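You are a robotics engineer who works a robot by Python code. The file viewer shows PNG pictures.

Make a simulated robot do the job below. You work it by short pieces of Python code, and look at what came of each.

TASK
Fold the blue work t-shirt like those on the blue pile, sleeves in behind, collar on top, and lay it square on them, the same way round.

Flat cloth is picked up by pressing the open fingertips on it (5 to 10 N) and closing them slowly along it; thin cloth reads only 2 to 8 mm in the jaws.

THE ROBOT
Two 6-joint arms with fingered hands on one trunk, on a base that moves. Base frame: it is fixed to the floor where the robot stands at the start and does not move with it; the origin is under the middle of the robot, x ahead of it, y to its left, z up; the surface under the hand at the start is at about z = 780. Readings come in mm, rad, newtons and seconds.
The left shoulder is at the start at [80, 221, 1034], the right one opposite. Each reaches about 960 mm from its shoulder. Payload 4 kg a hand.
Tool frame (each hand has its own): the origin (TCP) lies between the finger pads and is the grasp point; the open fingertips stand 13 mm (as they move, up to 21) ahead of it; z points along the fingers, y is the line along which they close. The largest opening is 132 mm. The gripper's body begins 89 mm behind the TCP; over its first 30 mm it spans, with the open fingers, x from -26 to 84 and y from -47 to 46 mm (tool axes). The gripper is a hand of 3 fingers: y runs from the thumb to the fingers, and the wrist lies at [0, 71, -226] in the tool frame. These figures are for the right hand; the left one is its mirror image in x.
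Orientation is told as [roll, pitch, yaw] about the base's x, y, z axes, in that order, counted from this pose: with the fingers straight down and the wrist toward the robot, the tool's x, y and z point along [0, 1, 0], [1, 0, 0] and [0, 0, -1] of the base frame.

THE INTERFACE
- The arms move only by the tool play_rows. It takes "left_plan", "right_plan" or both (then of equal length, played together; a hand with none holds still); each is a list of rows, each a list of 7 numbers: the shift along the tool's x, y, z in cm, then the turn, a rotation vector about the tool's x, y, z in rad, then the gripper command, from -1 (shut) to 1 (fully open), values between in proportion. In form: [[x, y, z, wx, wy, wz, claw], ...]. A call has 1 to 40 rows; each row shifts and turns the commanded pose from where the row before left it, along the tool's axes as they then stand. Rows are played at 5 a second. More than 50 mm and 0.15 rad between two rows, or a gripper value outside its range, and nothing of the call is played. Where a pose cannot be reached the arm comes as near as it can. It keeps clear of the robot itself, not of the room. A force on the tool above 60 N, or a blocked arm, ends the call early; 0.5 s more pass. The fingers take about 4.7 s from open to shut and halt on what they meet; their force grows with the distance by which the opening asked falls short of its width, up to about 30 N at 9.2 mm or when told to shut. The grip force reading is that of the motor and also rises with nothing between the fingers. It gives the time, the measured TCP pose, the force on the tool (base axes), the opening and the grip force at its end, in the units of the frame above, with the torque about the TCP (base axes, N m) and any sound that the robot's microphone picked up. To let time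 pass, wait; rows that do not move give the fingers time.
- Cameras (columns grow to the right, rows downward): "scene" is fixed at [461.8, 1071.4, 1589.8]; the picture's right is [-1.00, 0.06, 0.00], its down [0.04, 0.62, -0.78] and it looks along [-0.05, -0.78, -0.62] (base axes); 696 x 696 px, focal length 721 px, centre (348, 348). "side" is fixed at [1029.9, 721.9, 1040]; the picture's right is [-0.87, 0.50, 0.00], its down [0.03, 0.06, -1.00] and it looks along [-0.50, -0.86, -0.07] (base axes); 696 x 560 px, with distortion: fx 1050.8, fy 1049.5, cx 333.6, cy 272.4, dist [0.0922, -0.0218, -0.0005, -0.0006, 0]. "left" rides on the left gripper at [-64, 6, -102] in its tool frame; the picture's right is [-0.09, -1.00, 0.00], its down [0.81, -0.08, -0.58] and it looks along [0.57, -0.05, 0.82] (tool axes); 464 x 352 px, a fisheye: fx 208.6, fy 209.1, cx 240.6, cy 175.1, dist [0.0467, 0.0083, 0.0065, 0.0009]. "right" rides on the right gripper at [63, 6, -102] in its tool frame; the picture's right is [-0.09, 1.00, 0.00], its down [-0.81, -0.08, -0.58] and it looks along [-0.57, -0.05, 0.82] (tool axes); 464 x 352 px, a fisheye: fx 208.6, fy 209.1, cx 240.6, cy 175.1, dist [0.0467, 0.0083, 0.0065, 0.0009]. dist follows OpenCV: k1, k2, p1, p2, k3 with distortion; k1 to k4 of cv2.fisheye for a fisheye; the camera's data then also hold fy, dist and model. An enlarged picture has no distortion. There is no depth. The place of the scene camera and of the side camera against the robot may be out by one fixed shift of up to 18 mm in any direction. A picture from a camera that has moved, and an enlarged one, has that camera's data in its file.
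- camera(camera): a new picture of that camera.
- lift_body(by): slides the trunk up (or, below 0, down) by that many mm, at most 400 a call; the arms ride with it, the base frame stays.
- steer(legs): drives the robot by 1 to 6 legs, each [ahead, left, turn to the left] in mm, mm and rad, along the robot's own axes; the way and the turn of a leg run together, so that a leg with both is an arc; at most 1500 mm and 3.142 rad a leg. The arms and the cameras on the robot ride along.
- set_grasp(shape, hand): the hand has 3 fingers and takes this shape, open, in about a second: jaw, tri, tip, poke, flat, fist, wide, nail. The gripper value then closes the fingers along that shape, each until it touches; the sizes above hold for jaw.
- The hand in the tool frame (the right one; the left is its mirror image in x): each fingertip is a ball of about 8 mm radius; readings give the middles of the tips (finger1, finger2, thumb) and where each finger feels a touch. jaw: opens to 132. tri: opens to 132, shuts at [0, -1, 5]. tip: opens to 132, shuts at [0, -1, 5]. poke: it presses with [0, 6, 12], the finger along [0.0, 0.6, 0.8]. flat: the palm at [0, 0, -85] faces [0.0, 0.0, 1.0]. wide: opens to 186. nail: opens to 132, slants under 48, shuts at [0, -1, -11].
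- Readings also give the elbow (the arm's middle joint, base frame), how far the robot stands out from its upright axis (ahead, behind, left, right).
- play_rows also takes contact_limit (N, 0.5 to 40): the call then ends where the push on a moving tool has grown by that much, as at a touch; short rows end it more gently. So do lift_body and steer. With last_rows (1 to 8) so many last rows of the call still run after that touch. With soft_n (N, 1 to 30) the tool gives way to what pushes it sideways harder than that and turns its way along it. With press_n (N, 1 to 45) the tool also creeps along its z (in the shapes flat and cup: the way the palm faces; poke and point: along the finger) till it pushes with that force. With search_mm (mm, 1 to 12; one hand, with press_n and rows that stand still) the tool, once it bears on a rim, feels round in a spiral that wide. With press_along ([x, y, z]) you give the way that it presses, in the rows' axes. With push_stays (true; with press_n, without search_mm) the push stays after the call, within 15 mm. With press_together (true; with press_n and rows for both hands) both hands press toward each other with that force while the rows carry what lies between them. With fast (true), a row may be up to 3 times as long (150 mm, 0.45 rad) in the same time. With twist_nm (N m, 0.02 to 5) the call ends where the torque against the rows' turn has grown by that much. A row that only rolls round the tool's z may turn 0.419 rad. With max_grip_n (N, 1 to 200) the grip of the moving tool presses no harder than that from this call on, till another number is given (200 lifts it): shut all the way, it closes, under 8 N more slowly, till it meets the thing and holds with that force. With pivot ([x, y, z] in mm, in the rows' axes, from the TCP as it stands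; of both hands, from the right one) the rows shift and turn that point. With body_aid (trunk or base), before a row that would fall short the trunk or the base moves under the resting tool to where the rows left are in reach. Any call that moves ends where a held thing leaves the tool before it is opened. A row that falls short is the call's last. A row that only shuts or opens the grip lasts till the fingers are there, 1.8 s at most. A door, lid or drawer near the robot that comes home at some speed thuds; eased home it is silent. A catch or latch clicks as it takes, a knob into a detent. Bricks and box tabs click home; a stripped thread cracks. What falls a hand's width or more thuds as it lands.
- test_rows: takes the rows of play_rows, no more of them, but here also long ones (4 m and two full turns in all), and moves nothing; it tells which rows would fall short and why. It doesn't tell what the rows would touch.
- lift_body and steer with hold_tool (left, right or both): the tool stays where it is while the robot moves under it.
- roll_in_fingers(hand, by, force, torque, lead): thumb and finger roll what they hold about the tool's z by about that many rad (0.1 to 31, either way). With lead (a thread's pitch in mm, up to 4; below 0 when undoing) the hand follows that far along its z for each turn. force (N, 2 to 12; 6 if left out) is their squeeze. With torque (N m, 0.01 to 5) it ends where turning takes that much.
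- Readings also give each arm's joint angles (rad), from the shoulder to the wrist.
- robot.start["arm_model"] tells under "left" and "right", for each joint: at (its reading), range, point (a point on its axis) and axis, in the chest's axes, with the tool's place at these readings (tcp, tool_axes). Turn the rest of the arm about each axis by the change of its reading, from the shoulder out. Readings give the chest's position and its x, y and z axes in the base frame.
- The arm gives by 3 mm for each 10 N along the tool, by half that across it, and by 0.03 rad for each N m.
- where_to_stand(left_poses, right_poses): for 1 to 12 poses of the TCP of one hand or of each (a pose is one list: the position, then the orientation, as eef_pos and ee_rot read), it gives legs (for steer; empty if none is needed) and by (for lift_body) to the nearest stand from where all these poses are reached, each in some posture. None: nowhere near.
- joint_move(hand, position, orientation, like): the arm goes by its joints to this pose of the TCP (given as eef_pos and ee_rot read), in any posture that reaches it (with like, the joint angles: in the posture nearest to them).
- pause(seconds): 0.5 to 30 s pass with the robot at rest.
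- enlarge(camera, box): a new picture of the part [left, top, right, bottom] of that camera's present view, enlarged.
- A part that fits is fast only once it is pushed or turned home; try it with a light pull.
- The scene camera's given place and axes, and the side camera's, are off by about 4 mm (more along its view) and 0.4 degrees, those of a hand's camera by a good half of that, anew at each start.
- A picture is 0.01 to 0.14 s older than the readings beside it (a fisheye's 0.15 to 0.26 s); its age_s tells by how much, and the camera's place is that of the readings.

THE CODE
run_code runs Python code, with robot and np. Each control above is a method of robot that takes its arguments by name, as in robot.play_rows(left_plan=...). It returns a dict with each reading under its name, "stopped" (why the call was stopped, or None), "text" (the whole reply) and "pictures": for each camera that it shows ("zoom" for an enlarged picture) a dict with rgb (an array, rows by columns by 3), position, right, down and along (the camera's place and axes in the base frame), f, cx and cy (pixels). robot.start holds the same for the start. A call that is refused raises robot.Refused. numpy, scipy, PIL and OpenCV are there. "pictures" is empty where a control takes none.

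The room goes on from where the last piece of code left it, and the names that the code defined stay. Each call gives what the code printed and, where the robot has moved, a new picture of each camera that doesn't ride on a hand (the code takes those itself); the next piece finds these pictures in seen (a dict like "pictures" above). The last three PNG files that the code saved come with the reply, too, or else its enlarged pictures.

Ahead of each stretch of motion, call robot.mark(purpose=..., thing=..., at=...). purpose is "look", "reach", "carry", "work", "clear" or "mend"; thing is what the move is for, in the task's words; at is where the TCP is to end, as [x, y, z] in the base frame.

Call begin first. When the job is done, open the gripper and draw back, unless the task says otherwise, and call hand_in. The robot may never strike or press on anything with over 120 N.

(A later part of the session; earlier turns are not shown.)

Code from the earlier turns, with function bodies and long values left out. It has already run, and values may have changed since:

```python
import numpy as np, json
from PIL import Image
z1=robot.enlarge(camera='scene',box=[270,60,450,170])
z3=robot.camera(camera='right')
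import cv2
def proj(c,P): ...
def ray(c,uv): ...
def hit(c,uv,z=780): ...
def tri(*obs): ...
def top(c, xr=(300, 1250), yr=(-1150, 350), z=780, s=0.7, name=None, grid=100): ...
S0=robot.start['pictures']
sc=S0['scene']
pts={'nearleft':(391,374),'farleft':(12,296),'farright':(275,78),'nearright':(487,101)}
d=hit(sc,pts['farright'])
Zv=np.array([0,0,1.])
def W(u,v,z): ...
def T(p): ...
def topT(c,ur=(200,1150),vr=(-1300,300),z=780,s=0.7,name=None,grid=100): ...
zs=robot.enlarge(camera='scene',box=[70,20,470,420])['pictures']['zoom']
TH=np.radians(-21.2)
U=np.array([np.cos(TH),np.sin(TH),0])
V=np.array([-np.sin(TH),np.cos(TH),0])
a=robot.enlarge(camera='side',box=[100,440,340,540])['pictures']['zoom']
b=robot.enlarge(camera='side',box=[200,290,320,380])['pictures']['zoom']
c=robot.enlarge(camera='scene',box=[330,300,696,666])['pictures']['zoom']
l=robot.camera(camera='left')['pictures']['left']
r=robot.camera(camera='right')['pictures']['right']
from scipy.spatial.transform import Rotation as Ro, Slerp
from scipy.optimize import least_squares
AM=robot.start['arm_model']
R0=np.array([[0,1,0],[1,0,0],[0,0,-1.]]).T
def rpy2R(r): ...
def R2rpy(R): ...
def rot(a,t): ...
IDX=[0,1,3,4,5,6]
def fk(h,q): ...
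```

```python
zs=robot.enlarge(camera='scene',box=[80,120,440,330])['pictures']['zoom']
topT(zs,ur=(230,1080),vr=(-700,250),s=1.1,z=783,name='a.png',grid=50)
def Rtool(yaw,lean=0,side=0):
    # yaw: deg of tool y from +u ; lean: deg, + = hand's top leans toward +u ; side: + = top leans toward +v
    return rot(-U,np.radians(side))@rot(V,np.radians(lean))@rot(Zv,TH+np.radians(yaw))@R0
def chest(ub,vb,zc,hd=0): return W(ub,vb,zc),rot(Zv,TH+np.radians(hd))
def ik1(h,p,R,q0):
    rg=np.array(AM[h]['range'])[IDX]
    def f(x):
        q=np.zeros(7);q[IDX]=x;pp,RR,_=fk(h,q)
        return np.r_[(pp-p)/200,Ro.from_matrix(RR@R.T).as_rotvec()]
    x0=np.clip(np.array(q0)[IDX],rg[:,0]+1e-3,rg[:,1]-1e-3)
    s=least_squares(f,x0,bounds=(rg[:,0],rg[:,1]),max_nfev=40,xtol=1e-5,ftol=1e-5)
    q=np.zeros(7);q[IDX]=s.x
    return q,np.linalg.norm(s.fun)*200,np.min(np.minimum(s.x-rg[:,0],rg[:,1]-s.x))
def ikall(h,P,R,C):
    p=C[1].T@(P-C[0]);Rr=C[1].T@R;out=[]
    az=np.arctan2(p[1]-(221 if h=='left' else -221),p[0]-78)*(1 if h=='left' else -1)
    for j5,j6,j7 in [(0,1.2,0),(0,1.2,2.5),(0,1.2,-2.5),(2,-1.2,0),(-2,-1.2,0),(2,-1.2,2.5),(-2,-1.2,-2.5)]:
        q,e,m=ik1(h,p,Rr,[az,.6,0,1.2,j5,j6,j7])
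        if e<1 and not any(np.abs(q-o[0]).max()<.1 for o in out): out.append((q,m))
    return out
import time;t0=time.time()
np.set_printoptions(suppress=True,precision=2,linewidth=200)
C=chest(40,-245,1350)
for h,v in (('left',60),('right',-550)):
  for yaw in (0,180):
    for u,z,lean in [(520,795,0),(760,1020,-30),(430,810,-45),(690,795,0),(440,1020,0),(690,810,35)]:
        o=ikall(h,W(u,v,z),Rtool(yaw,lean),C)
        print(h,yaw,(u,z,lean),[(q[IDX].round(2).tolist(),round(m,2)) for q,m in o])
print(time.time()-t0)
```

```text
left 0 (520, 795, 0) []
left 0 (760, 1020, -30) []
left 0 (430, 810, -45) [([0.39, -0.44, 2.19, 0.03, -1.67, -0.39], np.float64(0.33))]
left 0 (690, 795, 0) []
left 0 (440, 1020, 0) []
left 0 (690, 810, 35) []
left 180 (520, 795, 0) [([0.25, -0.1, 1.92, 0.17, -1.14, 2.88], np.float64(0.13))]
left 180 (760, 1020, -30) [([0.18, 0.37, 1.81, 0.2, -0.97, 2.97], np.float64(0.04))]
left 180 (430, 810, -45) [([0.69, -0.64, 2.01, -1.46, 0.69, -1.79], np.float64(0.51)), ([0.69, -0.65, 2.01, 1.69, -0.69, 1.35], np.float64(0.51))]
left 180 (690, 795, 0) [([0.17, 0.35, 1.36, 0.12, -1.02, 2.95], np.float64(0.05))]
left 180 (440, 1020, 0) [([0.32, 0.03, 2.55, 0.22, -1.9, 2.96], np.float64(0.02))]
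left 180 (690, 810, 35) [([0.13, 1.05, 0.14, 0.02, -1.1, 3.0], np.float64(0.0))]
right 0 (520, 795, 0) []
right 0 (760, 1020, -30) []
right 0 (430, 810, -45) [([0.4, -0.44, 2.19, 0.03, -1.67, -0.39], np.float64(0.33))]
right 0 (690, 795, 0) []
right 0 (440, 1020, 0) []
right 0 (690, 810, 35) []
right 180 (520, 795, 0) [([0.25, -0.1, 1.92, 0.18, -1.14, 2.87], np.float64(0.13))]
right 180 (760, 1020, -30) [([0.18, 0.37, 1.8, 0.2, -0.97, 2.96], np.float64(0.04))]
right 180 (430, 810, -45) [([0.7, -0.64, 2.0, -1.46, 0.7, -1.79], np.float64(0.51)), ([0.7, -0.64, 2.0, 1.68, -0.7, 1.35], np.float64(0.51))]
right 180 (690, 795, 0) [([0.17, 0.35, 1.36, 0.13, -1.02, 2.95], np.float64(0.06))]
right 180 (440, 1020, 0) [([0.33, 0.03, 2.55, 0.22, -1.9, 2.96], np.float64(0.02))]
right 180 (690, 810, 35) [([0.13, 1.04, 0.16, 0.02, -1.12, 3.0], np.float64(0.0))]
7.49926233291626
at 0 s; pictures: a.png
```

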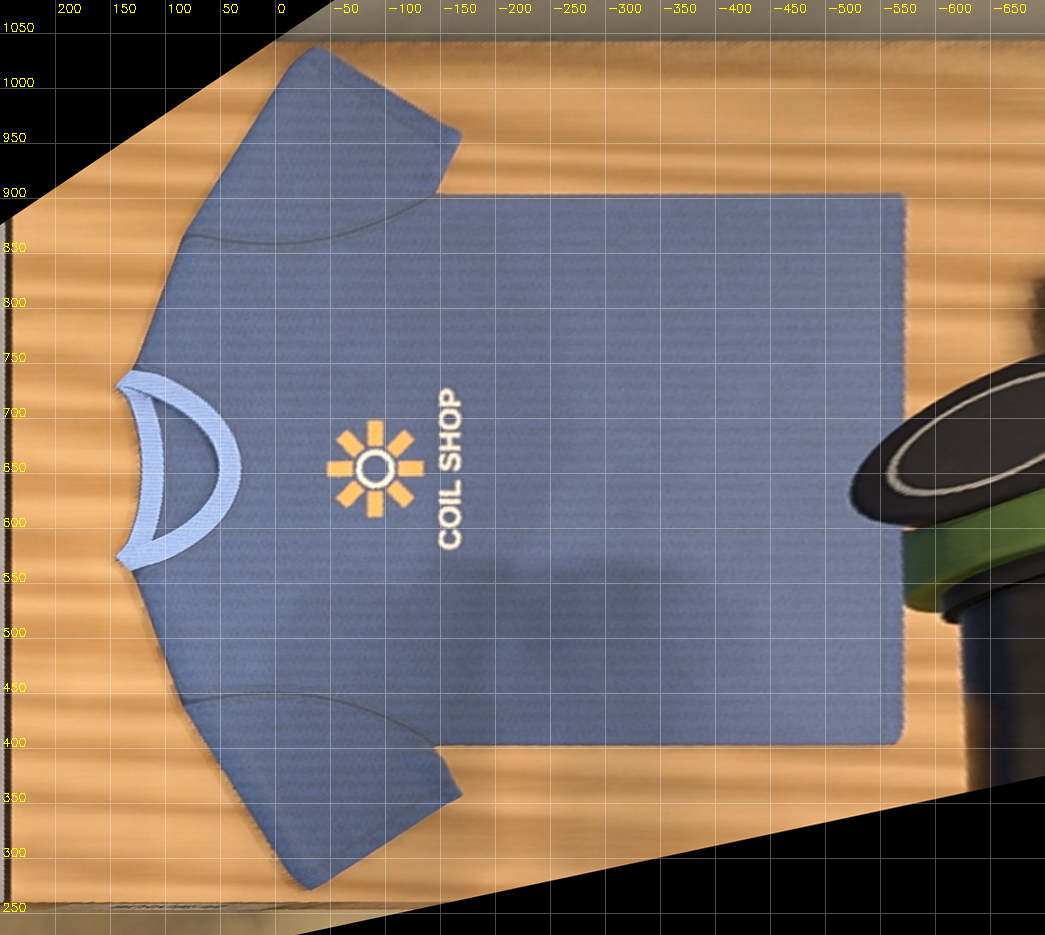

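```python
def axes0(h):
    m=AM[h];R=np.eye(3);out=[]
    for i in range(7):
        a=np.array(m['axis'][i])
        out.append(R@a)
        if i!=2: R=R@rot(a/np.linalg.norm(a),-m['at'][i])
    return np.array(out)
K0={}
for h in ('left','right'):
    print(h,axes0(h).round(2).tolist())
    p,R,pts=fk(h,np.zeros(7));K0[h]=dict(R=R,w=R.T@(pts[5]-p),S=pts[1],e=pts[3]-pts[1],f=pts[5]-pts[3],ax=axes0(h))
def ika(h,P,R,C):
    k=K0[h];p=C[1].T@(P-C[0]);Rr=C[1].T@R
    w=p+Rr@k['w']-k['S'];az=np.arctan2(w[1],w[0]);r=np.hypot(w[0],w[1]);d=np.hypot(r,w[2])
    L1=np.hypot(k['e'][0],k['e'][2]);L2=np.hypot(k['f'][0],k['f'][2])
    a1=np.arctan2(k['e'][0],-k['e'][2]);a2=np.arctan2(k['f'][0],-k['f'][2])
    c=(d*d-L1*L1-L2*L2)/(2*L1*L2)
    if abs(c)>1: return []
    b=np.arccos(c);q4=b+a1-a2
    q2=np.arctan2(r,-w[2])-np.arctan2(L2*np.sin(b),L1+L2*np.cos(b))-a1
    q1=az*np.sign(k['ax'][0][2])
    Ra=rot(Zv,az)@rot(np.array([0,-1.,0]),q2+q4)
    M=Ra.T@Rr@k['R'].T
    e=Ro.from_matrix(M).as_euler('ZYZ');out=[]
    s5=np.sign(k['ax'][4][2]);s6=np.sign(k['ax'][5][1]);s7=np.sign(k['ax'][6][2])
    wr=lambda x:(x+np.pi)%(2*np.pi)-np.pi
    rg=np.array(AM[h]['range'])[IDX]
    for ee in (e,[wr(e[0]+np.pi),-e[1],wr(e[2]+np.pi)]):
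        q=np.array([q1,q2,0,q4,ee[0]*s5,ee[1]*s6,ee[2]*s7])
        out.append((q,np.min(np.minimum(q[IDX]-rg[:,0],rg[:,1]-q[IDX]))))
    out.sort(key=lambda o:o[0][5])
    return out
print(ika('left',W(520,60,795),Rtool(180,0),C),ika('right',W(520,-550,795),Rtool(180,0),C))
def elbow(h,q,C): return T(C[0]+C[1]@fk(h,q)[2][3])
wps=[(523,795,0),(768,1030,-10),(620,920,-25),(430,810,-35),(690,795,0),(450,1020,10),(690,810,30)]
for ub in (-20,30,80):
  for zc in (1230,1290,1350):
    C=chest(ub,-230,zc);print('ub',ub,'zc',zc)
    for u,z,lean in wps:
        o=ika('left',W(u,75,z),Rtool(180,lean),C)
        print('   ',(u,z,lean),(o[0][0][IDX],round(o[0][1],2),elbow('left',o[0][0],C).round()) if o else None)
```

```text
0.0, 1.0], [-0.0, -1.0, 0.0], [0.0, 0.0, 0.0], [-0.0, -1.0, 0.0], [-0.0, 0.0, 1.0], [-0.0, -1.0, 0.0], [-0.0, 0.0, 1.0]]
right [[0.0, -0.0, -1.0], [-0.0, -1.0, 0.0], [0.0, 0.0, 0.0], [-0.0, -1.0, 0.0], [0.0, -0.0, -1.0], [0.0, -1.0, 0.0], [0.0, -0.0, -1.0]]
[(array([ 0.25, -0.1 ,  0.  ,  1.92,  0.17, -1.14,  2.88]), np.float64(0.12457231038319394)), (array([ 0.25, -0.1 ,  0.  ,  1.92, -2.97,  1.14, -0.26]), np.float64(-0.10435010009540902))] [(array([ 0.25, -0.1 ,  0.  ,  1.92,  0.18, -1.14,  2.87]), np.float64(0.12849565415371256)), (array([ 0.25, -0.1 ,  0.  ,  1.92, -2.97,  1.14, -0.27]), np.float64(-0.10296764208244324))]
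ub -20 zc 1230
    (523, 795, 0) (array([ 0.21,  0.15,  1.99,  0.14, -1.46,  2.97]), np.float64(0.04), array([152.,  11., 866.]))
    (768, 1030, -10) (array([ 0.14,  0.94,  1.35,  0.11, -1.43,  3.04]), np.float64(-0.04), array([ 381.,   36., 1041.]))
    (620, 920, -25) (array([ 0.2 ,  0.28,  2.07,  0.2 , -1.23,  2.99]), np.float64(0.01), array([197.,  20., 881.]))
    (430, 810, -35) (array([ 0.43, -0.46,  2.37,  0.64, -0.73,  2.51]), np.float64(0.2), array([-63., -64., 878.]))
    (690, 795, 0) (array([ 0.15,  0.57,  1.37,  0.1 , -1.24,  3.  ]), np.float64(0.01), array([290.,  26., 935.]))
    (450, 1020, 10) (array([ 0.23,  0.58,  2.27,  0.16, -2.33,  3.05]), np.float64(-0.33), array([290.,  45., 937.]))
    (690, 810, 30) (array([ 0.12,  1.07,  0.49,  0.02, -1.38,  3.02]), np.float64(-0.02), array([ 403.,   33., 1083.]))
ub -20 zc 1290
    (523, 795, 0) (array([ 0.21,  0.09,  1.88,  0.14, -1.29,  2.94]), np.float64(0.06), array([130.,   6., 920.]))
    (768, 1030, -10) (array([ 0.14,  0.85,  1.34,  0.11, -1.32,  3.03]), np.float64(-0.02), array([ 362.,   34., 1071.]))
    (620, 920, -25) (array([ 0.2 ,  0.19,  1.99,  0.21, -1.06,  2.95]), np.float64(0.05), array([165.,  13., 929.]))
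    (430, 810, -35) (array([ 0.43, -0.49,  2.21,  0.8 , -0.59,  2.31]), np.float64(0.36), array([-70., -67., 941.]))
    (690, 795, 0) (array([ 0.15,  0.54,  1.24,  0.11, -1.08,  2.98]), np.float64(0.02), array([281.,  24., 987.]))
    (450, 1020, 10) (array([ 0.23,  0.42,  2.27,  0.14, -2.17,  3.02]), np.float64(-0.16), array([241.,  33., 963.]))
    (690, 810, 30) None
ub -20 zc 1350
    (523, 795, 0) (array([ 0.21,  0.06,  1.74,  0.15, -1.12,  2.92]), np.float64(0.09), array([118.,   4., 978.]))
    (768, 1030, -10) (array([ 0.14,  0.77,  1.3 ,  0.11, -1.21,  3.01]), np.float64(-0.01), array([ 344.,   31., 1108.]))
    (620, 920, -25) (array([ 0.2 ,  0.13,  1.88,  0.24, -0.9 ,  2.9 ]), np.float64(0.1), array([142.,   8., 983.]))
    (430, 810, -35) (array([ 0.43, -0.48,  2.03,  1.04, -0.48,  2.05]), np.float64(0.54), array([ -68.,  -66., 1000.]))
    (690, 795, 0) (array([ 0.15,  0.53,  1.07,  0.12, -0.91,  2.95]), np.float64(0.05), array([ 280.,   24., 1047.]))
    (450, 1020, 10) (array([ 0.23,  0.28,  2.24,  0.12, -2.  ,  3.  ]), np.float64(0.01), array([ 194.,   22., 1000.]))
    (690, 810, 30) None
ub 30 zc 1230
    (523, 795, 0) (array([ 0.24,  0.03,  2.14,  0.15, -1.49,  2.95]), np.float64(0.06), array([158.,   3., 857.]))
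    (768, 1030, -10) (array([ 0.15,  0.84,  1.59,  0.12, -1.55,  3.04]), np.float64(-0.04), array([ 409.,   37., 1007.]))
    (620, 920, -25) (array([ 0.23,  0.18,  2.22,  0.22, -1.28,  2.98]), np.float64(0.02), array([209.,  15., 868.]))
    (430, 810, -35) (array([ 0.56, -0.61,  2.44,  0.83, -0.76,  2.31]), np.float64(0.12), array([ -46., -105.,  900.]))
    (690, 795, 0) (array([ 0.16,  0.44,  1.58,  0.11, -1.33,  2.99]), np.float64(0.01), array([299.,  22., 906.]))
    (450, 1020, 10) (array([ 0.26,  0.53,  2.43,  0.2 , -2.43,  3.07]), np.float64(-0.43), array([323.,  49., 925.]))
    (690, 810, 30) (array([ 0.13,  0.81,  1.  ,  0.02, -1.63,  3.01]), np.float64(-0.01), array([403.,  30., 998.]))
ub 30 zc 1290
    (523, 795, 0) (array([ 0.24, -0.03,  2.03,  0.16, -1.31,  2.92]), np.float64(0.08), array([134.,  -3., 914.]))
    (768, 1030, -10) (array([ 0.15,  0.73,  1.58,  0.12, -1.44,  3.03]), np.float64(-0.03), array([ 385.,   33., 1037.]))
    (620, 920, -25) (array([ 0.23,  0.07,  2.14,  0.24, -1.1 ,  2.93]), np.float64(0.07), array([173.,   6., 919.]))
    (430, 810, -35) (array([ 0.56, -0.62,  2.27,  1.  , -0.65,  2.09]), np.float64(0.29), array([ -49., -107.,  962.]))
    (690, 795, 0) (array([ 0.16,  0.39,  1.47,  0.11, -1.17,  2.97]), np.float64(0.03), array([285.,  20., 959.]))
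    (450, 1020, 10) (array([ 0.26,  0.34,  2.42,  0.17, -2.25,  3.02]), np.float64(-0.24), array([265.,  33., 950.]))
    (690, 810, 30) (array([ 0.13,  0.8 ,  0.84,  0.02, -1.46,  3.01]), np.float64(-0.01), array([ 401.,   30., 1056.]))
ub 30 zc 1350
    (523, 795, 0) (array([ 0.24, -0.07,  1.89,  0.17, -1.14,  2.89]), np.float64(0.12), array([121.,  -6., 973.]))
    (768, 1030, -10) (array([ 0.15,  0.64,  1.54,  0.12, -1.32,  3.01]), np.float64(-0.01), array([ 361.,   30., 1074.]))
    (620, 920, -25) (array([ 0.23,  0.  ,  2.03,  0.27, -0.93,  2.88]), np.float64(0.12), array([147.,   0., 975.]))
    (430, 810, -35) (array([ 0.56, -0.6 ,  2.09,  1.21, -0.58,  1.83]), np.float64(0.47), array([ -44., -104., 1019.]))
    (690, 795, 0) (array([ 0.16,  0.38,  1.32,  0.12, -1.  ,  2.95]), np.float64(0.05), array([ 280.,   19., 1016.]))
    (450, 1020, 10) (array([ 0.26,  0.18,  2.39,  0.15, -2.05,  2.98]), np.float64(-0.04), array([209.,  18., 988.]))
    (690, 810, 30) (array([ 0.13,  0.85,  0.57,  0.02, -1.24,  3.  ]), np.float64(-0.0), array([ 413.,   31., 1131.]))
ub 80 zc 1230
    (523, 795, 0) (array([ 0.28, -0.09,  2.28,  0.18, -1.51,  2.92]), np.float64(0.09), array([163.,  -8., 853.]))
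    (768, 1030, -10) (array([ 0.17,  0.74,  1.79,  0.13, -1.67,  3.05]), np.float64(-0.05), array([437.,  38., 980.]))
    (620, 920, -25) (array([ 0.27,  0.07,  2.37,  0.25, -1.32,  2.96]), np.float64(0.04), array([219.,   8., 859.]))
    (430, 810, -35) (array([ 0.78, -0.74,  2.5 ,  1.06, -0.89,  2.05]), np.float64(0.07), array([  -1., -167.,  928.]))
    (690, 795, 0) (array([ 0.18,  0.31,  1.77,  0.12, -1.39,  2.98]), np.float64(0.02), array([308.,  18., 885.]))
    (450, 1020, 10) (array([ 0.31,  0.49,  2.57,  0.27, -2.54,  3.1 ]), np.float64(-0.53), array([358.,  55., 917.]))
    (690, 810, 30) (array([ 0.14,  0.65,  1.29,  0.03, -1.76,  3.01]), np.float64(-0.0), array([412.,  28., 954.]))
ub 80 zc 1290
    (523, 795, 0) (array([ 0.28, -0.16,  2.15,  0.18, -1.32,  2.88]), np.float64(0.12), array([138., -15., 914.]))
    (768, 1030, -10) (array([ 0.17,  0.63,  1.78,  0.13, -1.55,  3.03]), np.float64(-0.03), array([ 407.,   33., 1010.]))
    (620, 920, -25) (array([ 0.27, -0.05,  2.28,  0.27, -1.13,  2.91]), np.float64(0.1), array([178.,  -3., 914.]))
    (430, 810, -35) (array([ 0.78, -0.74,  2.32,  1.2 , -0.82,  1.84]), np.float64(0.24), array([  -0., -167.,  987.]))
    (690, 795, 0) (array([ 0.18,  0.26,  1.66,  0.12, -1.23,  2.96]), np.float64(0.04), array([291.,  15., 938.]))
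    (450, 1020, 10) (array([ 0.31,  0.27,  2.57,  0.21, -2.33,  3.02]), np.float64(-0.32), array([289.,  33., 939.]))
    (690, 810, 30) (array([ 0.14,  0.61,  1.17,  0.03, -1.61,  3.  ]), np.float64(-0.0), array([ 403.,   26., 1005.]))
ub 80 zc 1350
    (523, 795, 0) (array([ 0.28, -0.2 ,  2.01,  0.2 , -1.14,  2.85]), np.float64(0.16), array([124., -19., 975.]))
    (768, 1030, -10) (array([ 0.17,  0.53,  1.75,  0.13, -1.41,  3.01]), np.float64(-0.01), array([ 379.,   28., 1046.]))
    (620, 920, -25) (array([ 0.27, -0.12,  2.17,  0.3 , -0.94,  2.84]), np.float64(0.16), array([150., -11., 973.]))
    (430, 810, -35) (array([ 0.78, -0.71,  2.14,  1.34, -0.77,  1.63]), np.float64(0.43), array([   6., -160., 1040.]))
    (690, 795, 0) (array([ 0.18,  0.24,  1.52,  0.13, -1.07,  2.94]), np.float64(0.06), array([282.,  13., 995.]))
    (450, 1020, 10) (array([ 0.31,  0.08,  2.53,  0.18, -2.1 ,  2.96]), np.float64(-0.09), array([223.,  12., 979.]))
    (690, 810, 30) (array([ 0.14,  0.61,  1.  ,  0.03, -1.44,  3.  ]), np.float64(0.0), array([ 402.,   26., 1065.]))
at 0 s; pictures: none, as the robot has not moved
```

```python
st=dict(robot.start)
def upd(r):
    global st
    st={**st,**{k:v for k,v in r.items() if k not in('pictures',)}}
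    return r
def pose(h): return np.array(st[h+'_eef_pos'],float),rpy2R(st[h+'_ee_rot'])
def curC():
    return np.array(st['chest position'],float),np.array(st['chest axes'],float).T
def g(w): return float(np.clip(w/66-1,-1,1))
def rows_from(P0,R0_,seq):
    rows=[]
    for P,R,gr in seq:
        rows.append([*(R0_.T@(P-P0)/10),*Ro.from_matrix(R0_.T@R).as_rotvec(),gr]);P0,R0_=P,R
    return [[float(x) for x in r] for r in rows]
def ease(n,a=0.25):
    t=(np.arange(n)+.5)/n;w=np.minimum(1,np.minimum(t,1-t)/a) if a>0 else np.ones(n)
    return np.cumsum(w)/w.sum()
def bez(pts,t):
    pts=[np.array(p,float) for p in pts]
    while len(pts)>1: pts=[a*(1-t)+b*t for a,b in zip(pts[:-1],pts[1:])]
    return pts[0]
def slerp(Ra,Rb,t): return Ra@Ro.from_rotvec(Ro.from_matrix(Ra.T@Rb).as_rotvec()*t).as_matrix()
def stat(rows):
    r=np.array(rows);return len(r),round(np.linalg.norm(r[:,:3],axis=1).max()*10,1),round(np.linalg.norm(r[:,3:6],axis=1).max(),3)
def show(r=None):
    if r is not None: print('stopped:',r['stopped'],'t',r['time_s'])
    for h in('left','right'):
        P,R=pose(h);print(h,'uvz',T(P).round(1),'z-axis',T(R[:,2]),'y-axis',T(R[:,1]),'F',T(st[h+'_force']).round(1),'w',st[h+'_grip_width'],'gf',st[h+'_gripper_force'],'q',np.array(st[h+'_joint angles'])[IDX],'tips',st[h+'_fingertips'])
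    print('chest',T(st['chest position']).round(1),st['robot x, y, heading'])
C=chest(30,-230,1350)
for yaw in (168,192):
    print(yaw,ika('left',W(523,75,795),Rtool(yaw,0),C)[0],ika('right',W(523,-535,795),Rtool(yaw,0),C)[0])
```

```text
168 (array([ 0.28, -0.05,  0.  ,  1.87,  0.33, -1.2 ,  2.63]), np.float64(0.36908869071998396)) (array([ 0.2 , -0.07,  0.  ,  1.89, -0.01, -1.12, -3.13]), np.float64(-0.12942305870224047))
192 (array([ 0.2 , -0.07,  0.  ,  1.89, -0.01, -1.12, -3.13]), np.float64(-0.12582345380099813)) (array([ 0.28, -0.05,  0.  ,  1.87,  0.33, -1.2 ,  2.63]), np.float64(0.3728897799912838))
at 0 s; pictures: none, as the robot has not moved
```

```python
robot.mark(purpose='reach',thing='blue work t-shirt',at=W(523,75,860).tolist())
r=upd(robot.lift_body(by=317));show(r)
Cn=curC();Cs=chest(30,-230,1350)
def rel(P,R,Cfrom,Cto): 
    return Cto[0]+Cto[1]@Cfrom[1].T@(P-Cfrom[0]),Cto[1]@Cfrom[1].T@R
PL,RL=rel(W(490,75,930),Rtool(170,-5),Cs,Cn)
PR,RR=rel(W(490,-535,930),Rtool(-170,-5),Cs,Cn)
qL=ika('left',PL,RL,Cn)[0][0];qR=ika('right',PR,RR,Cn)[0][0];print(qL,qR)
q0=np.array(st['left_joint angles'])
for t in np.linspace(0,1,11):
    q=q0+(qL-q0)*t;p,R,pts=fk('left',q);p=Cn[0]+Cn[1]@p;R=Cn[1]@R
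    print(round(t,1),T(p).round(),[T(p+R@np.array(x)).round() for x in ([0,80,10],[0,-80,10],[-84,0,-100])])
q0=np.array(st['right_joint angles'])
for t in np.linspace(0,1,11):
    q=q0+(qR-q0)*t;p,R,pts=fk('right',q);p=Cn[0]+Cn[1]@p;R=Cn[1]@R
    print(round(t,1),T(p).round(),T(R[:,2]))
```

```text
stopped: None t 4.4
left uvz [108.3 499.9 761.5] z-axis [ 0.19  0.44 -0.88] y-axis [0.9  0.28 0.33] F [-0.3  0.5  0.9] w 131.9 gf 0.1 q [ 0.58 -0.41  2.07 -0.47 -1.78 -0.52] tips [[-12.8, 74.2, 5.3], [12.3, 74.6, 4.5], [0.0, -75.1, 3.9]]
right uvz [ 336.7 -242.8 1393.4] z-axis [-0.01 -0.   -1.  ] y-axis [ 0.93  0.36 -0.01] F [-0.5  0.1  0. ] w 131.9 gf 0.0 q [ 0.53  1.33  2.29  0.37  2.   -0.26] tips [[11.9, 73.8, 4.9], [-11.5, 75.2, 5.0], [-0.1, -75.0, 5.4]]
chest [   2.3   -0.1 1350.1] [2.2, -0.7, -0.004]
[ 0.32 -0.07  0.    2.29  0.33 -1.49  2.74] [ 0.32 -0.07  0.    2.28  0.33 -1.49  2.74]
0.0 [107. 500. 762.] [array([181., 527., 780.]), array([ 37., 481., 726.]), array([122., 384., 821.])]
0.1 [132. 533. 788.] [array([193., 574., 822.]), array([ 75., 505., 738.]), array([168., 416., 834.])]
0.2 [151. 559. 815.] [array([192., 608., 863.]), array([112., 524., 754.]), array([207., 449., 858.])]
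0.3 [164. 575. 840.] [array([182., 629., 897.]), array([147., 537., 771.]), array([239., 480., 888.])]
0.4 [174. 581. 859.] [array([167., 635., 919.]), array([181., 544., 788.]), array([262., 507., 922.])]
0.5 [186. 579. 873.] [array([154., 629., 928.]), array([216., 545., 806.]), array([275., 528., 954.])]
0.6 [201. 568. 882.] [array([147., 610., 925.]), array([251., 540., 825.]), array([282., 544., 982.])]
0.7 [222. 548. 889.] [array([153., 579., 916.]), array([287., 529., 845.]), array([ 284.,  553., 1003.])]
0.8 [250. 521. 896.] [array([172., 538., 907.]), array([325., 513., 868.]), array([ 286.,  554., 1018.])]
0.9 [284. 488. 909.] [array([203., 490., 904.]), array([363., 492., 895.]), array([ 289.,  546., 1026.])]
1.0 [321. 450. 930.] [array([244., 435., 913.]), array([400., 466., 927.]), array([ 296.,  530., 1031.])]
0.0 [ 334. -243. 1394.] [-0.01 -0.   -1.  ]
0.1 [ 280. -274. 1415.] [-0.42 -0.22 -0.88]
0.2 [ 257. -301. 1475.] [-0.73 -0.43 -0.53]
0.3 [ 289. -319. 1550.] [-0.79 -0.61 -0.02]
0.4 [ 380. -322. 1605.] [-0.54 -0.71  0.46]
0.5 [ 511. -307. 1604.] [-0.05 -0.71  0.71]
0.6 [ 642. -274. 1529.] [ 0.5  -0.6   0.62]
0.7 [ 729. -229. 1388.] [ 0.87 -0.43  0.22]
0.8 [ 741. -182. 1212.] [ 0.91 -0.24 -0.33]
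0.9 [ 672. -143. 1047.] [ 0.61 -0.08 -0.79]
1.0 [ 542. -118.  929.] [ 0.08  0.03 -1.  ]
at 4 s; pictures: scene, side
```

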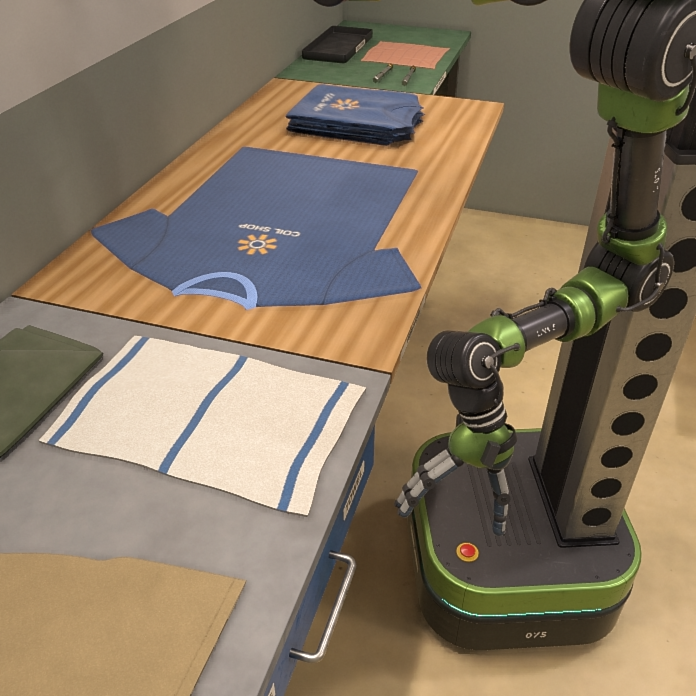

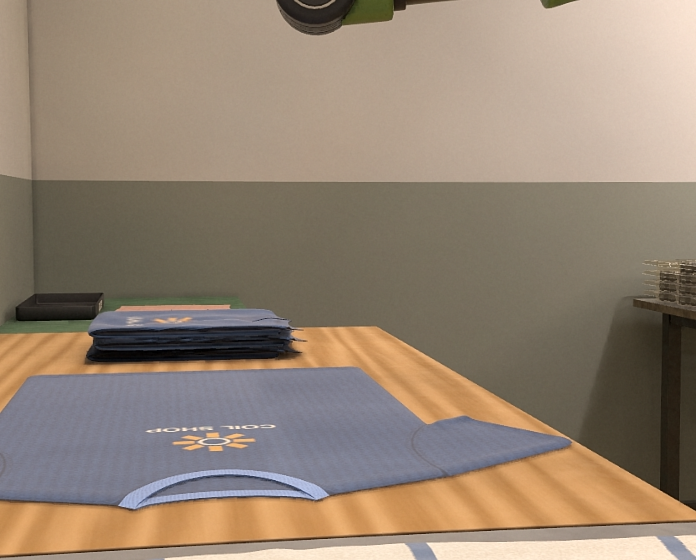

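```python
ps=robot.enlarge(camera='scene',box=[278,70,434,160])['pictures']['zoom']
pd=robot.enlarge(camera='side',box=[75,290,315,375])['pictures']['zoom']
print(ps['rgb'].shape,pd['rgb'].shape)
Image.fromarray(np.vstack([ps['rgb'],pd['rgb']])).resize((1392,2*(ps['rgb'].shape[0]+pd['rgb'].shape[0])),Image.LANCZOS).save('a.png')
topT(ps,z=843,ur=(380,880),vr=(-1050,-550),s=1.6,name='b.png',grid=50)
rc=robot.camera(camera='right')['pictures']['right'];lc=robot.camera(camera='left')['pictures']['left']
Image.fromarray(np.hstack([lc['rgb'],rc['rgb']])).resize((1392,528),Image.LANCZOS).save('c.png')
```

```text
(696, 696, 3) (562, 696, 3)
at 4 s; pictures: b.png, c.png
```

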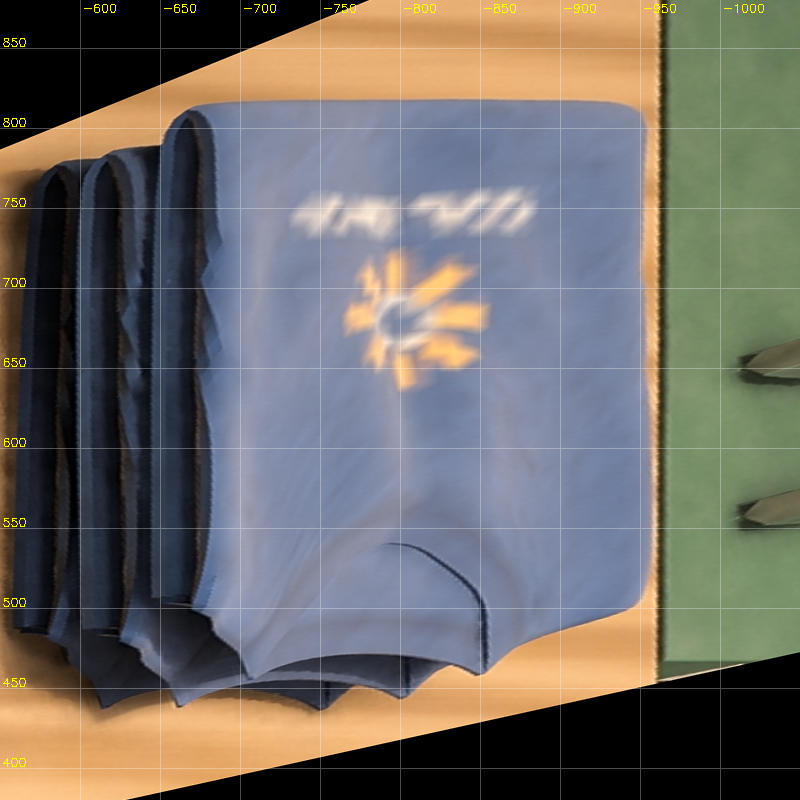

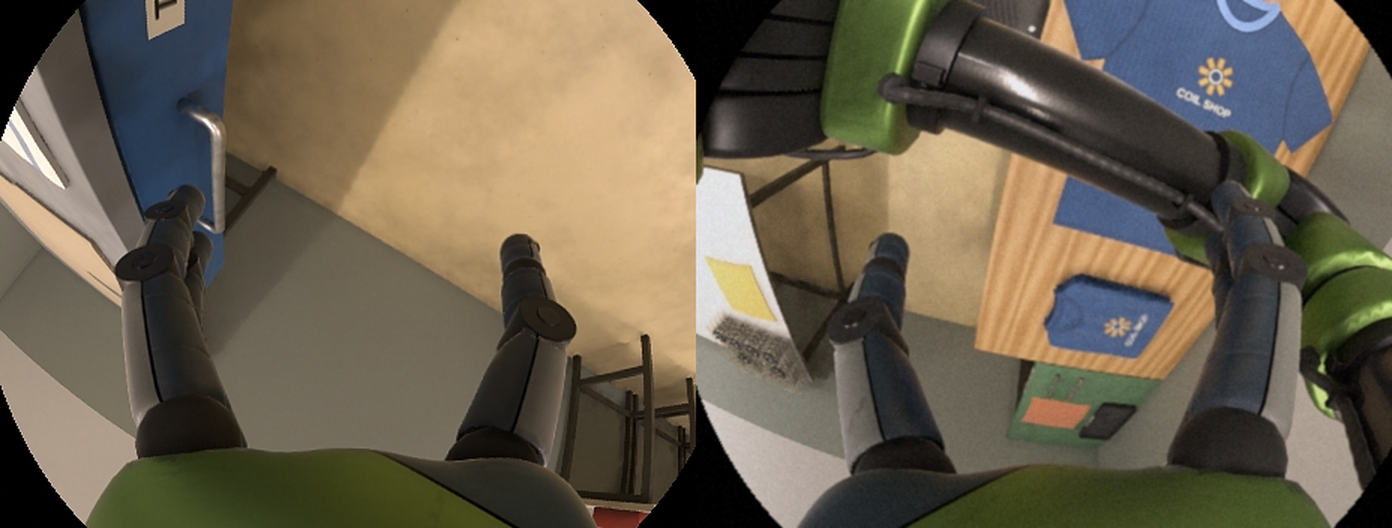

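View /workdir/runs/start0/a.png

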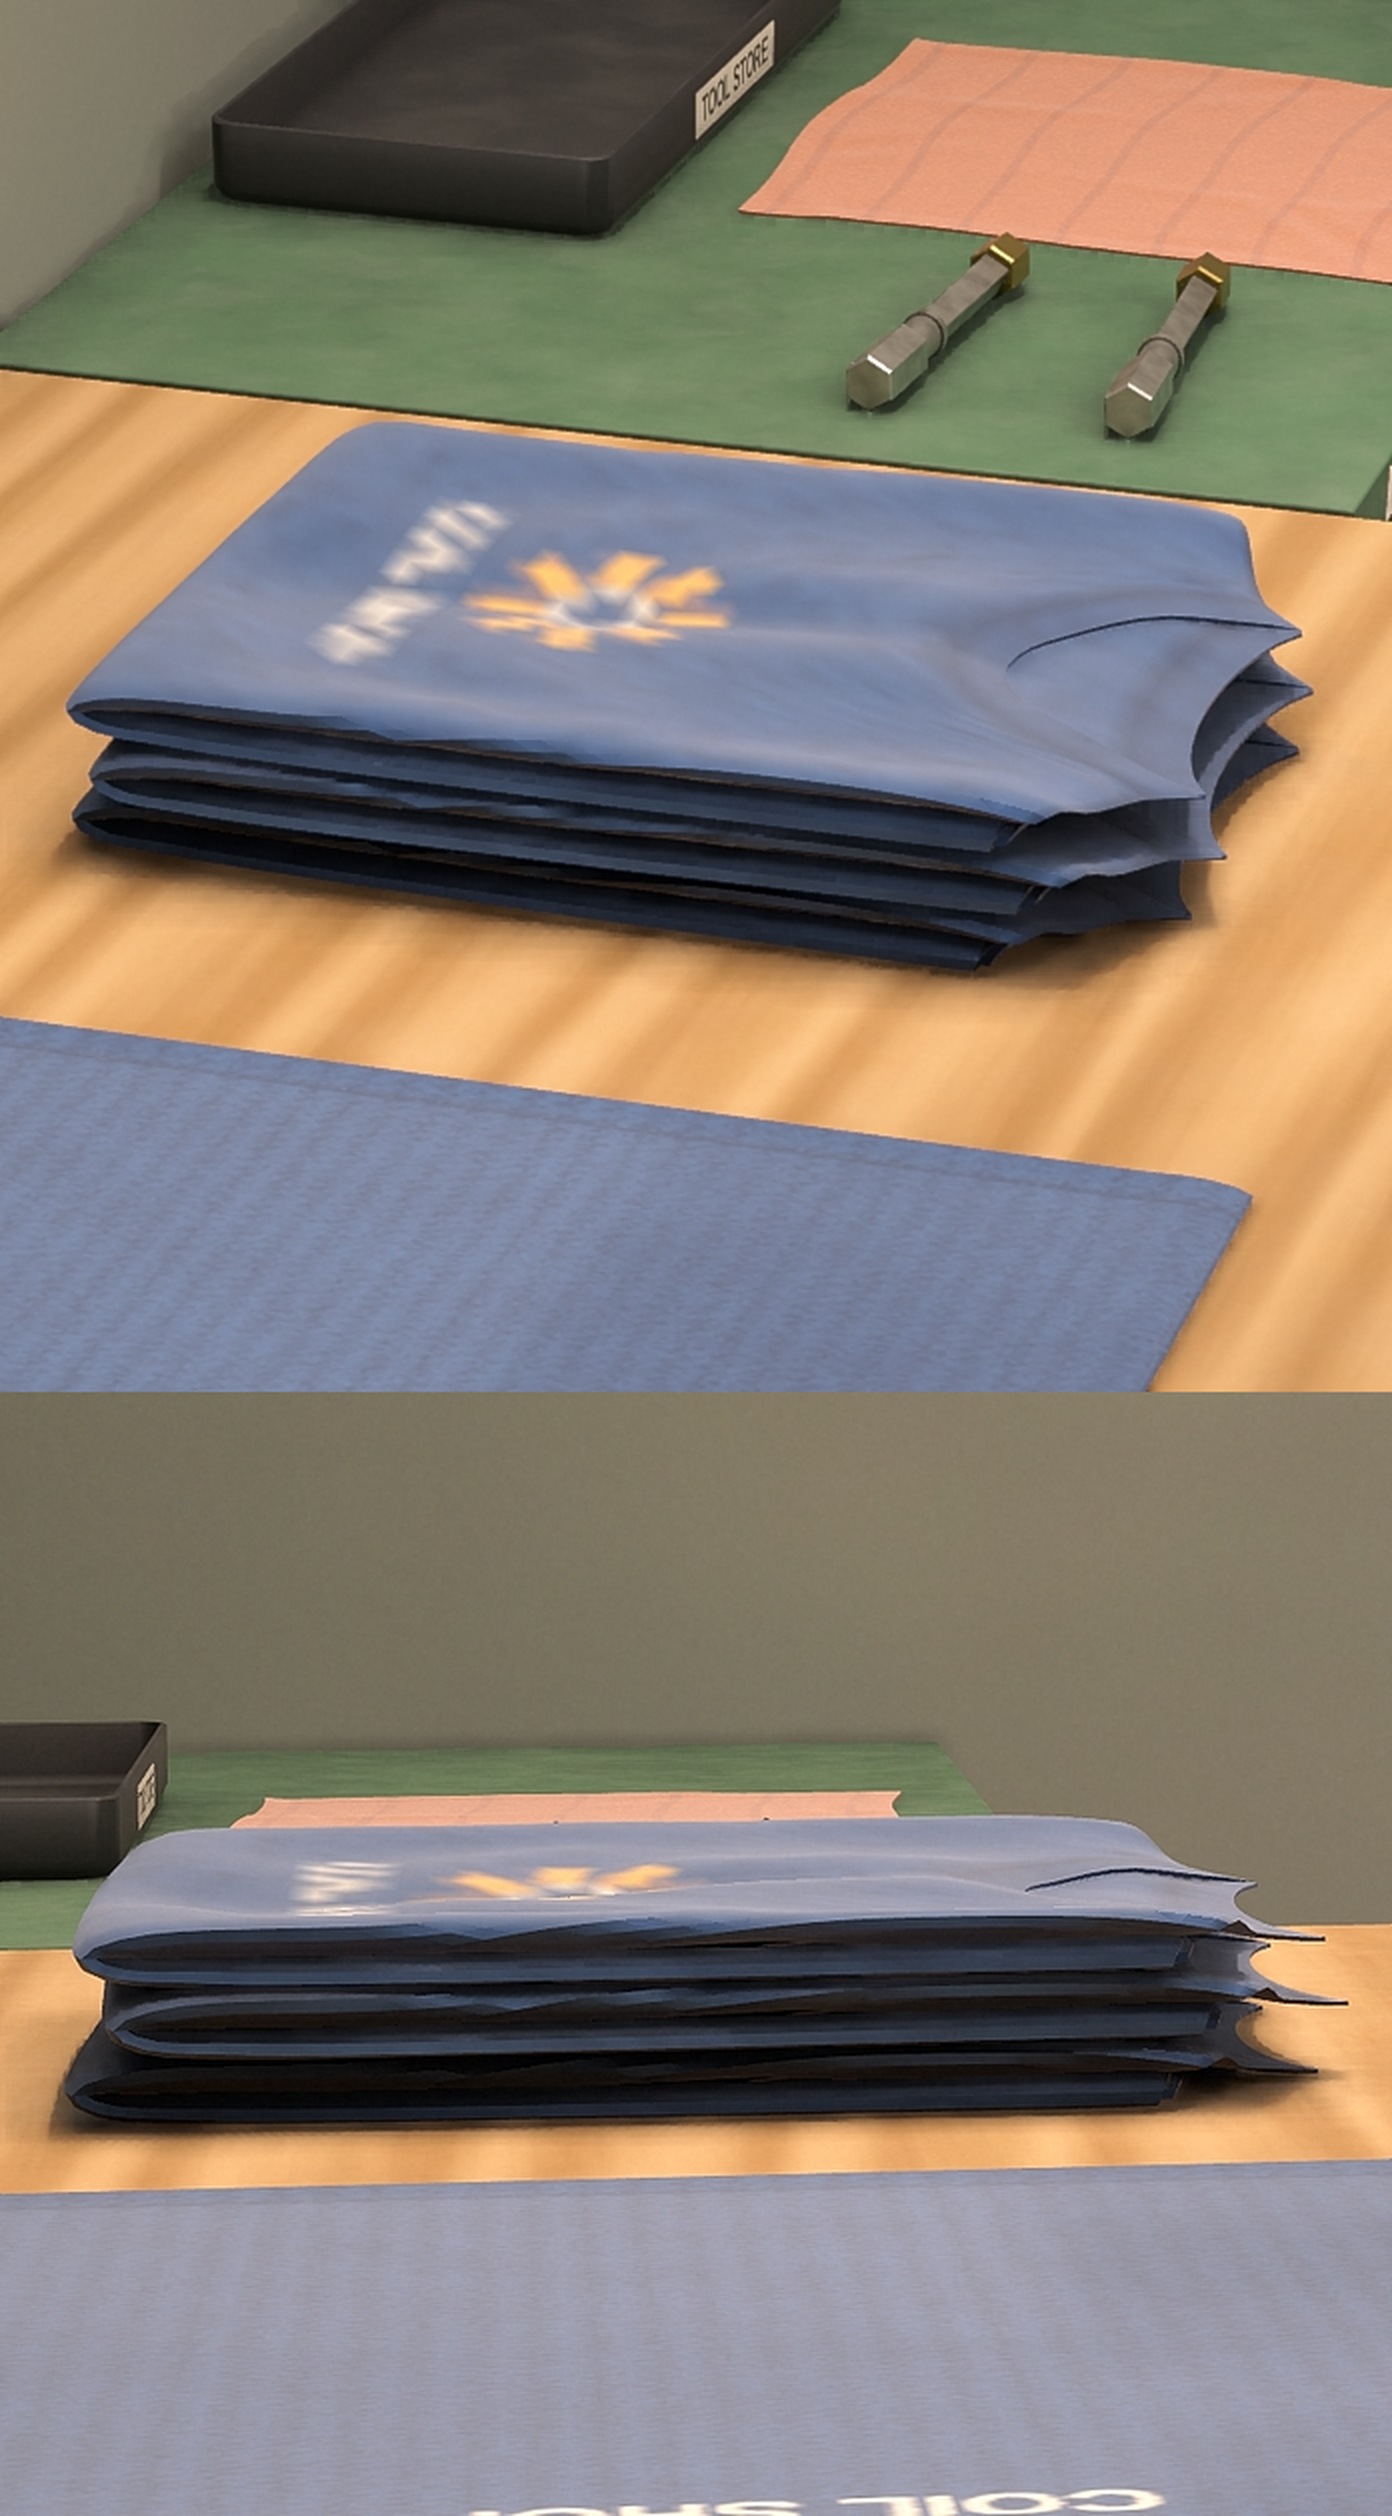

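```python
def S_(x,y): return (ps,(x/2-.25,y/2-.25))
def D_(x,y): return (pd,(x/2-.25,(y-1392)/2-.25))
for n,a,b in [('neck tip left top',(1203,797),(1323,1938)),('neck tip right top',(1300,633),(1256,1884)),('neck left mid',(1225,857),(1348,2003)),('neck left low',(1191,917),(1317,2071)),
  ('fold left top',(67,708),(74,1955)),('fold left low',(73,822),(66,2092)),('hem left top',(995,850),(1173,1966)),('hem left low',(978,968),(1160,2103)),('logo',(603,612),(550,1896)),('right shoulder',(1240,520),(1135,1828)),('right fold',(355,428),(165,1836))]:
    p,e=tri(S_(*a),D_(*b));print(n,T(p).round(),round(e[0],1))
topT(rc,z=848,ur=(380,880),vr=(-1100,-600),s=1.6,name='b.png',grid=50)
topT(rc,z=783,ur=(200,1100),vr=(-1200,250),s=.7,name='c.png',grid=100)
```

```text
neck tip left top [ 471. -773.  818.] 1.6
neck tip right top [ 474. -923.  817.] 1.6
neck left mid [ 463. -776.  798.] 1.3
neck left low [ 473. -775.  777.] 1.4
fold left top [ 833. -716.  826.] 2.3
fold left low [ 836. -723.  786.] 2.7
hem left top [ 522. -712.  818.] 1.7
hem left low [ 527. -713.  778.] 1.2
logo [ 699. -861.  823.] 3.6
right shoulder [ 509. -981.  831.] 0.5
right fold [ 824. -970.  834.] 1.1
at 4 s; pictures: b.png, c.png
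```

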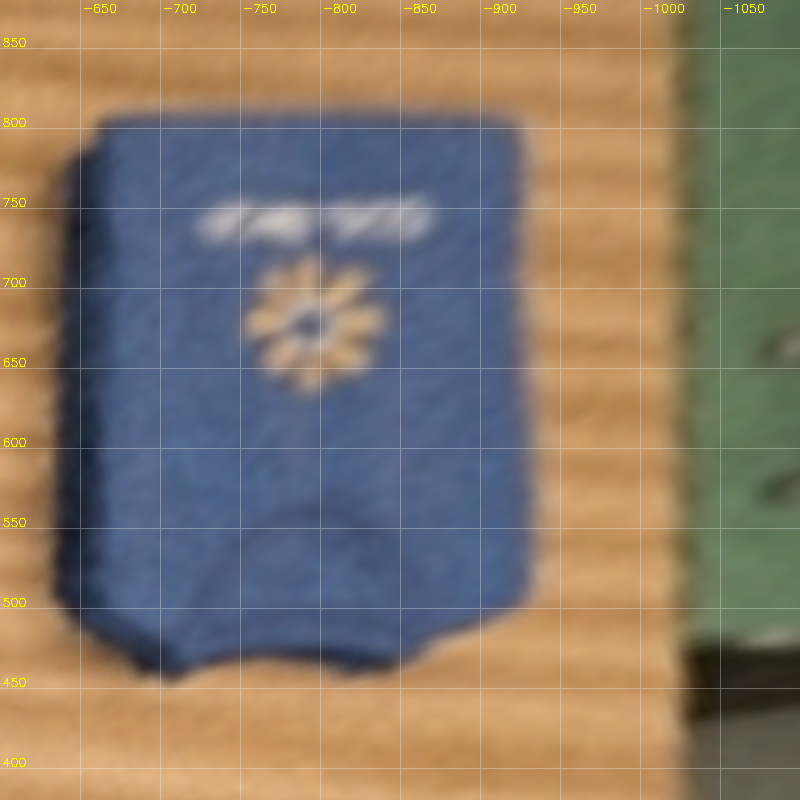

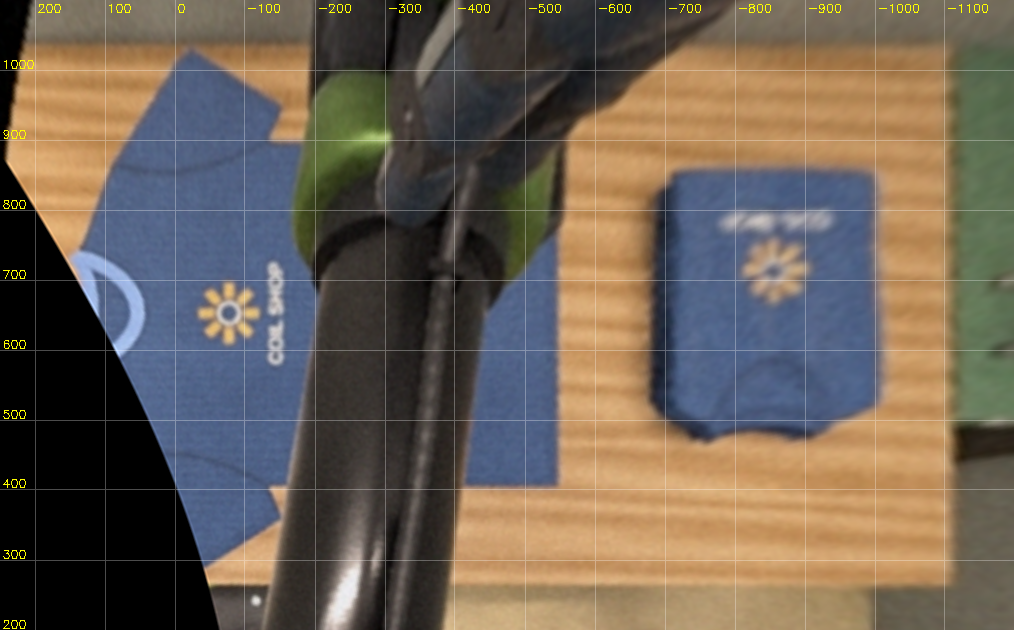

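```python
robot.mark(purpose='reach',thing='blue work t-shirt',at=W(490,-535,930).tolist())
try:
    r=upd(robot.joint_move(hand='right',position=PR.tolist(),orientation=R2rpy(RR).tolist(),like=qR.tolist()));show(r)
except robot.Refused as e: print('refused',e)
Cn=curC();q0=np.array(st['left_joint angles']);P0,Ra=pose('left')
p00,R00,_=fk('left',q0);off=P0-(Cn[0]+Cn[1]@p00)
seq=[]
for t in ease(29,.15):
    q=q0+(qL-q0)*t;p,R,pts=fk('left',q);p=Cn[0]+Cn[1]@p+off*(1-t)+Zv*25*np.sin(np.pi*t);R=Cn[1]@R
    seq.append((p,R,g(60)))
rowsL=rows_from(P0,Ra,seq);print(stat(rowsL))
print(robot.test_rows(left_plan=rowsL)['text'])
```

```text
stopped: None t 11.2
left uvz [107.7 500.4 761.9] z-axis [ 0.18  0.44 -0.88] y-axis [0.9  0.29 0.33] F [-0.6  0.4  0.8] w 131.9 gf 0.0 q [ 0.58 -0.41  2.07 -0.47 -1.78 -0.52] tips [[-12.8, 74.2, 5.3], [12.3, 74.6, 4.5], [0.0, -75.1, 3.9]]
right uvz [ 540.7 -118.2  928.8] z-axis [ 0.08  0.03 -1.  ] y-axis [-0.85 -0.52 -0.09] F [ 0.2  0.9 -0.5] w 131.9 gf 0.1 q [ 0.32 -0.07  2.29  0.33 -1.49  2.74] tips [[11.9, 73.8, 4.9], [-11.5, 75.2, 5.0], [-0.1, -75.0, 5.4]]
chest [   1.4    0.3 1350.1] [2.2, -0.7, -0.004]
(29, np.float64(21.0), np.float64(0.135))
every row is in reach
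left fingertips at the last pose, as now bent (base frame): [[390.0, 330.0, 919.0], [386.0, 306.0, 919.0], [534.0, 292.0, 934.0]]
at 11 s; pictures: scene, side
```

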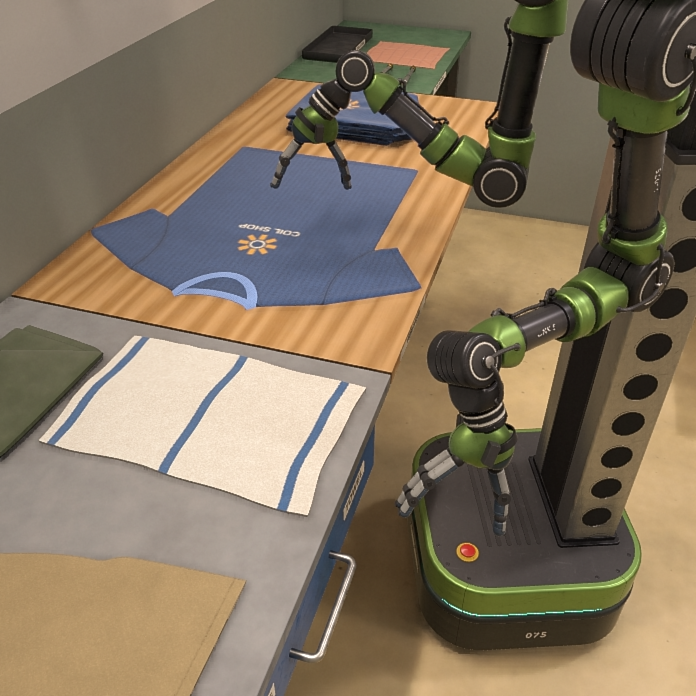

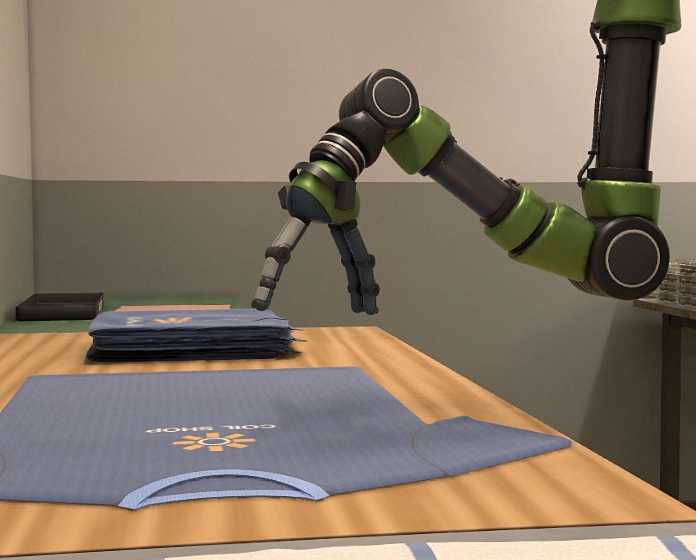

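```python
cal=[]
def tips(h):
    P,R=pose(h);return np.array([P+R@np.array(t) for t in st[h+'_fingertips']])
def calshot(h,name=None):
    tp=tips(h);ims=[];rec={'tips':tp}
    for cam,half in(('scene',58),('side',90)):
        c=S0[cam];u=proj(c,tp.mean(0));H_,W_=c['rgb'].shape[:2]
        x=int(np.clip(u[0],half,W_-half));y=int(np.clip(u[1],half,H_-half))
        z=robot.enlarge(camera=cam,box=[x-half,y-half,x+half,y+half])['pictures']['zoom'];rec[cam]=z
        im=z['rgb'].copy()
        for p in proj(z,tp): cv2.circle(im,(int(round(p[0])),int(round(p[1]))),int(z['f']*8/np.linalg.norm(tp[0]-z['position'])),(255,0,0),1)
        o=np.zeros((696,696,3),np.uint8);o[:im.shape[0],:im.shape[1]]=im;ims.append(o)
    cal.append(rec)
    if name: Image.fromarray(np.hstack(ims)).save(name)
calshot('right','a.png')
rc1=robot.camera(camera='right')['pictures']['right']
topT(rc1,z=783,ur=(230,1080),vr=(-700,250),s=1.1,name='b.png',grid=50)
robot.mark(purpose='reach',thing='blue work t-shirt',at=W(490,75,930).tolist())
r=upd(robot.play_rows(left_plan=rowsL));show(r)
def leg(ub,vb,hd=0):
    x,y,h=st['robot x, y, heading'];d=rot(Zv,-h)@(W(ub,vb,0)-np.array([x,y,0]));th=TH+np.radians(hd)-h
    Vm=np.eye(2) if abs(th)<1e-4 else np.array([[np.sin(th),-(1-np.cos(th))],[1-np.cos(th),np.sin(th)]])/th
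    a=np.linalg.solve(Vm,d[:2]);return [float(a[0]),float(a[1]),float(th)]
if r['stopped'] is None:
    L=leg(30,-230);print(L)
    r=upd(robot.steer(legs=[L]));show(r)
```

```text
stopped: None t 18.0
left uvz [319.4 450.9 931.3] z-axis [ 0.09  0.03 -1.  ] y-axis [-0.98 -0.19 -0.09] F [ 0.2 -0.3  1.2] w 60.0 gf 0.1 q [ 0.33 -0.07  2.29  0.34 -1.5   2.74] tips [[-11.1, 38.7, 6.2], [12.0, 37.8, 5.6], [0.5, -38.8, 3.7]]
right uvz [ 540.7 -118.2  928.8] z-axis [ 0.08  0.03 -1.  ] y-axis [-0.85 -0.52 -0.09] F [-0.1  0.8 -0.5] w 131.9 gf 0.0 q [ 0.32 -0.07  2.29  0.33 -1.49  2.74] tips [[11.9, 73.8, 4.9], [-11.5, 75.2, 5.0], [-0.1, -75.0, 5.4]]
chest [   2.     0.8 1350.1] [2.2, -0.7, -0.004]
[-14.73141355107722, -232.6364274160142, -0.3660098014227979]
stopped: None t 20.2
left uvz [490.3  67.1 931.8] z-axis [ 0.09 -0.   -1.  ] y-axis [-0.98  0.18 -0.09] F [ 0.1 -0.3  0.5] w 60.0 gf 0.0 q [ 0.33 -0.08  2.3   0.34 -1.5   2.74] tips [[-11.1, 38.7, 6.2], [12.0, 37.8, 5.6], [0.5, -38.8, 3.7]]
right uvz [ 489.8 -543.5  928.7] z-axis [ 0.09 -0.   -1.  ] y-axis [-0.98 -0.17 -0.09] F [-0.2  0.2  0.3] w 131.9 gf 0.1 q [ 0.32 -0.07  2.29  0.33 -1.49  2.74] tips [[11.9, 73.8, 4.9], [-11.5, 75.2, 5.0], [-0.1, -75.0, 5.4]]
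chest [  31.1 -237.2 1350.1] [-58.4, -233.5, -0.371]
at 20 s; pictures: scene, side, a.png, b.png
```

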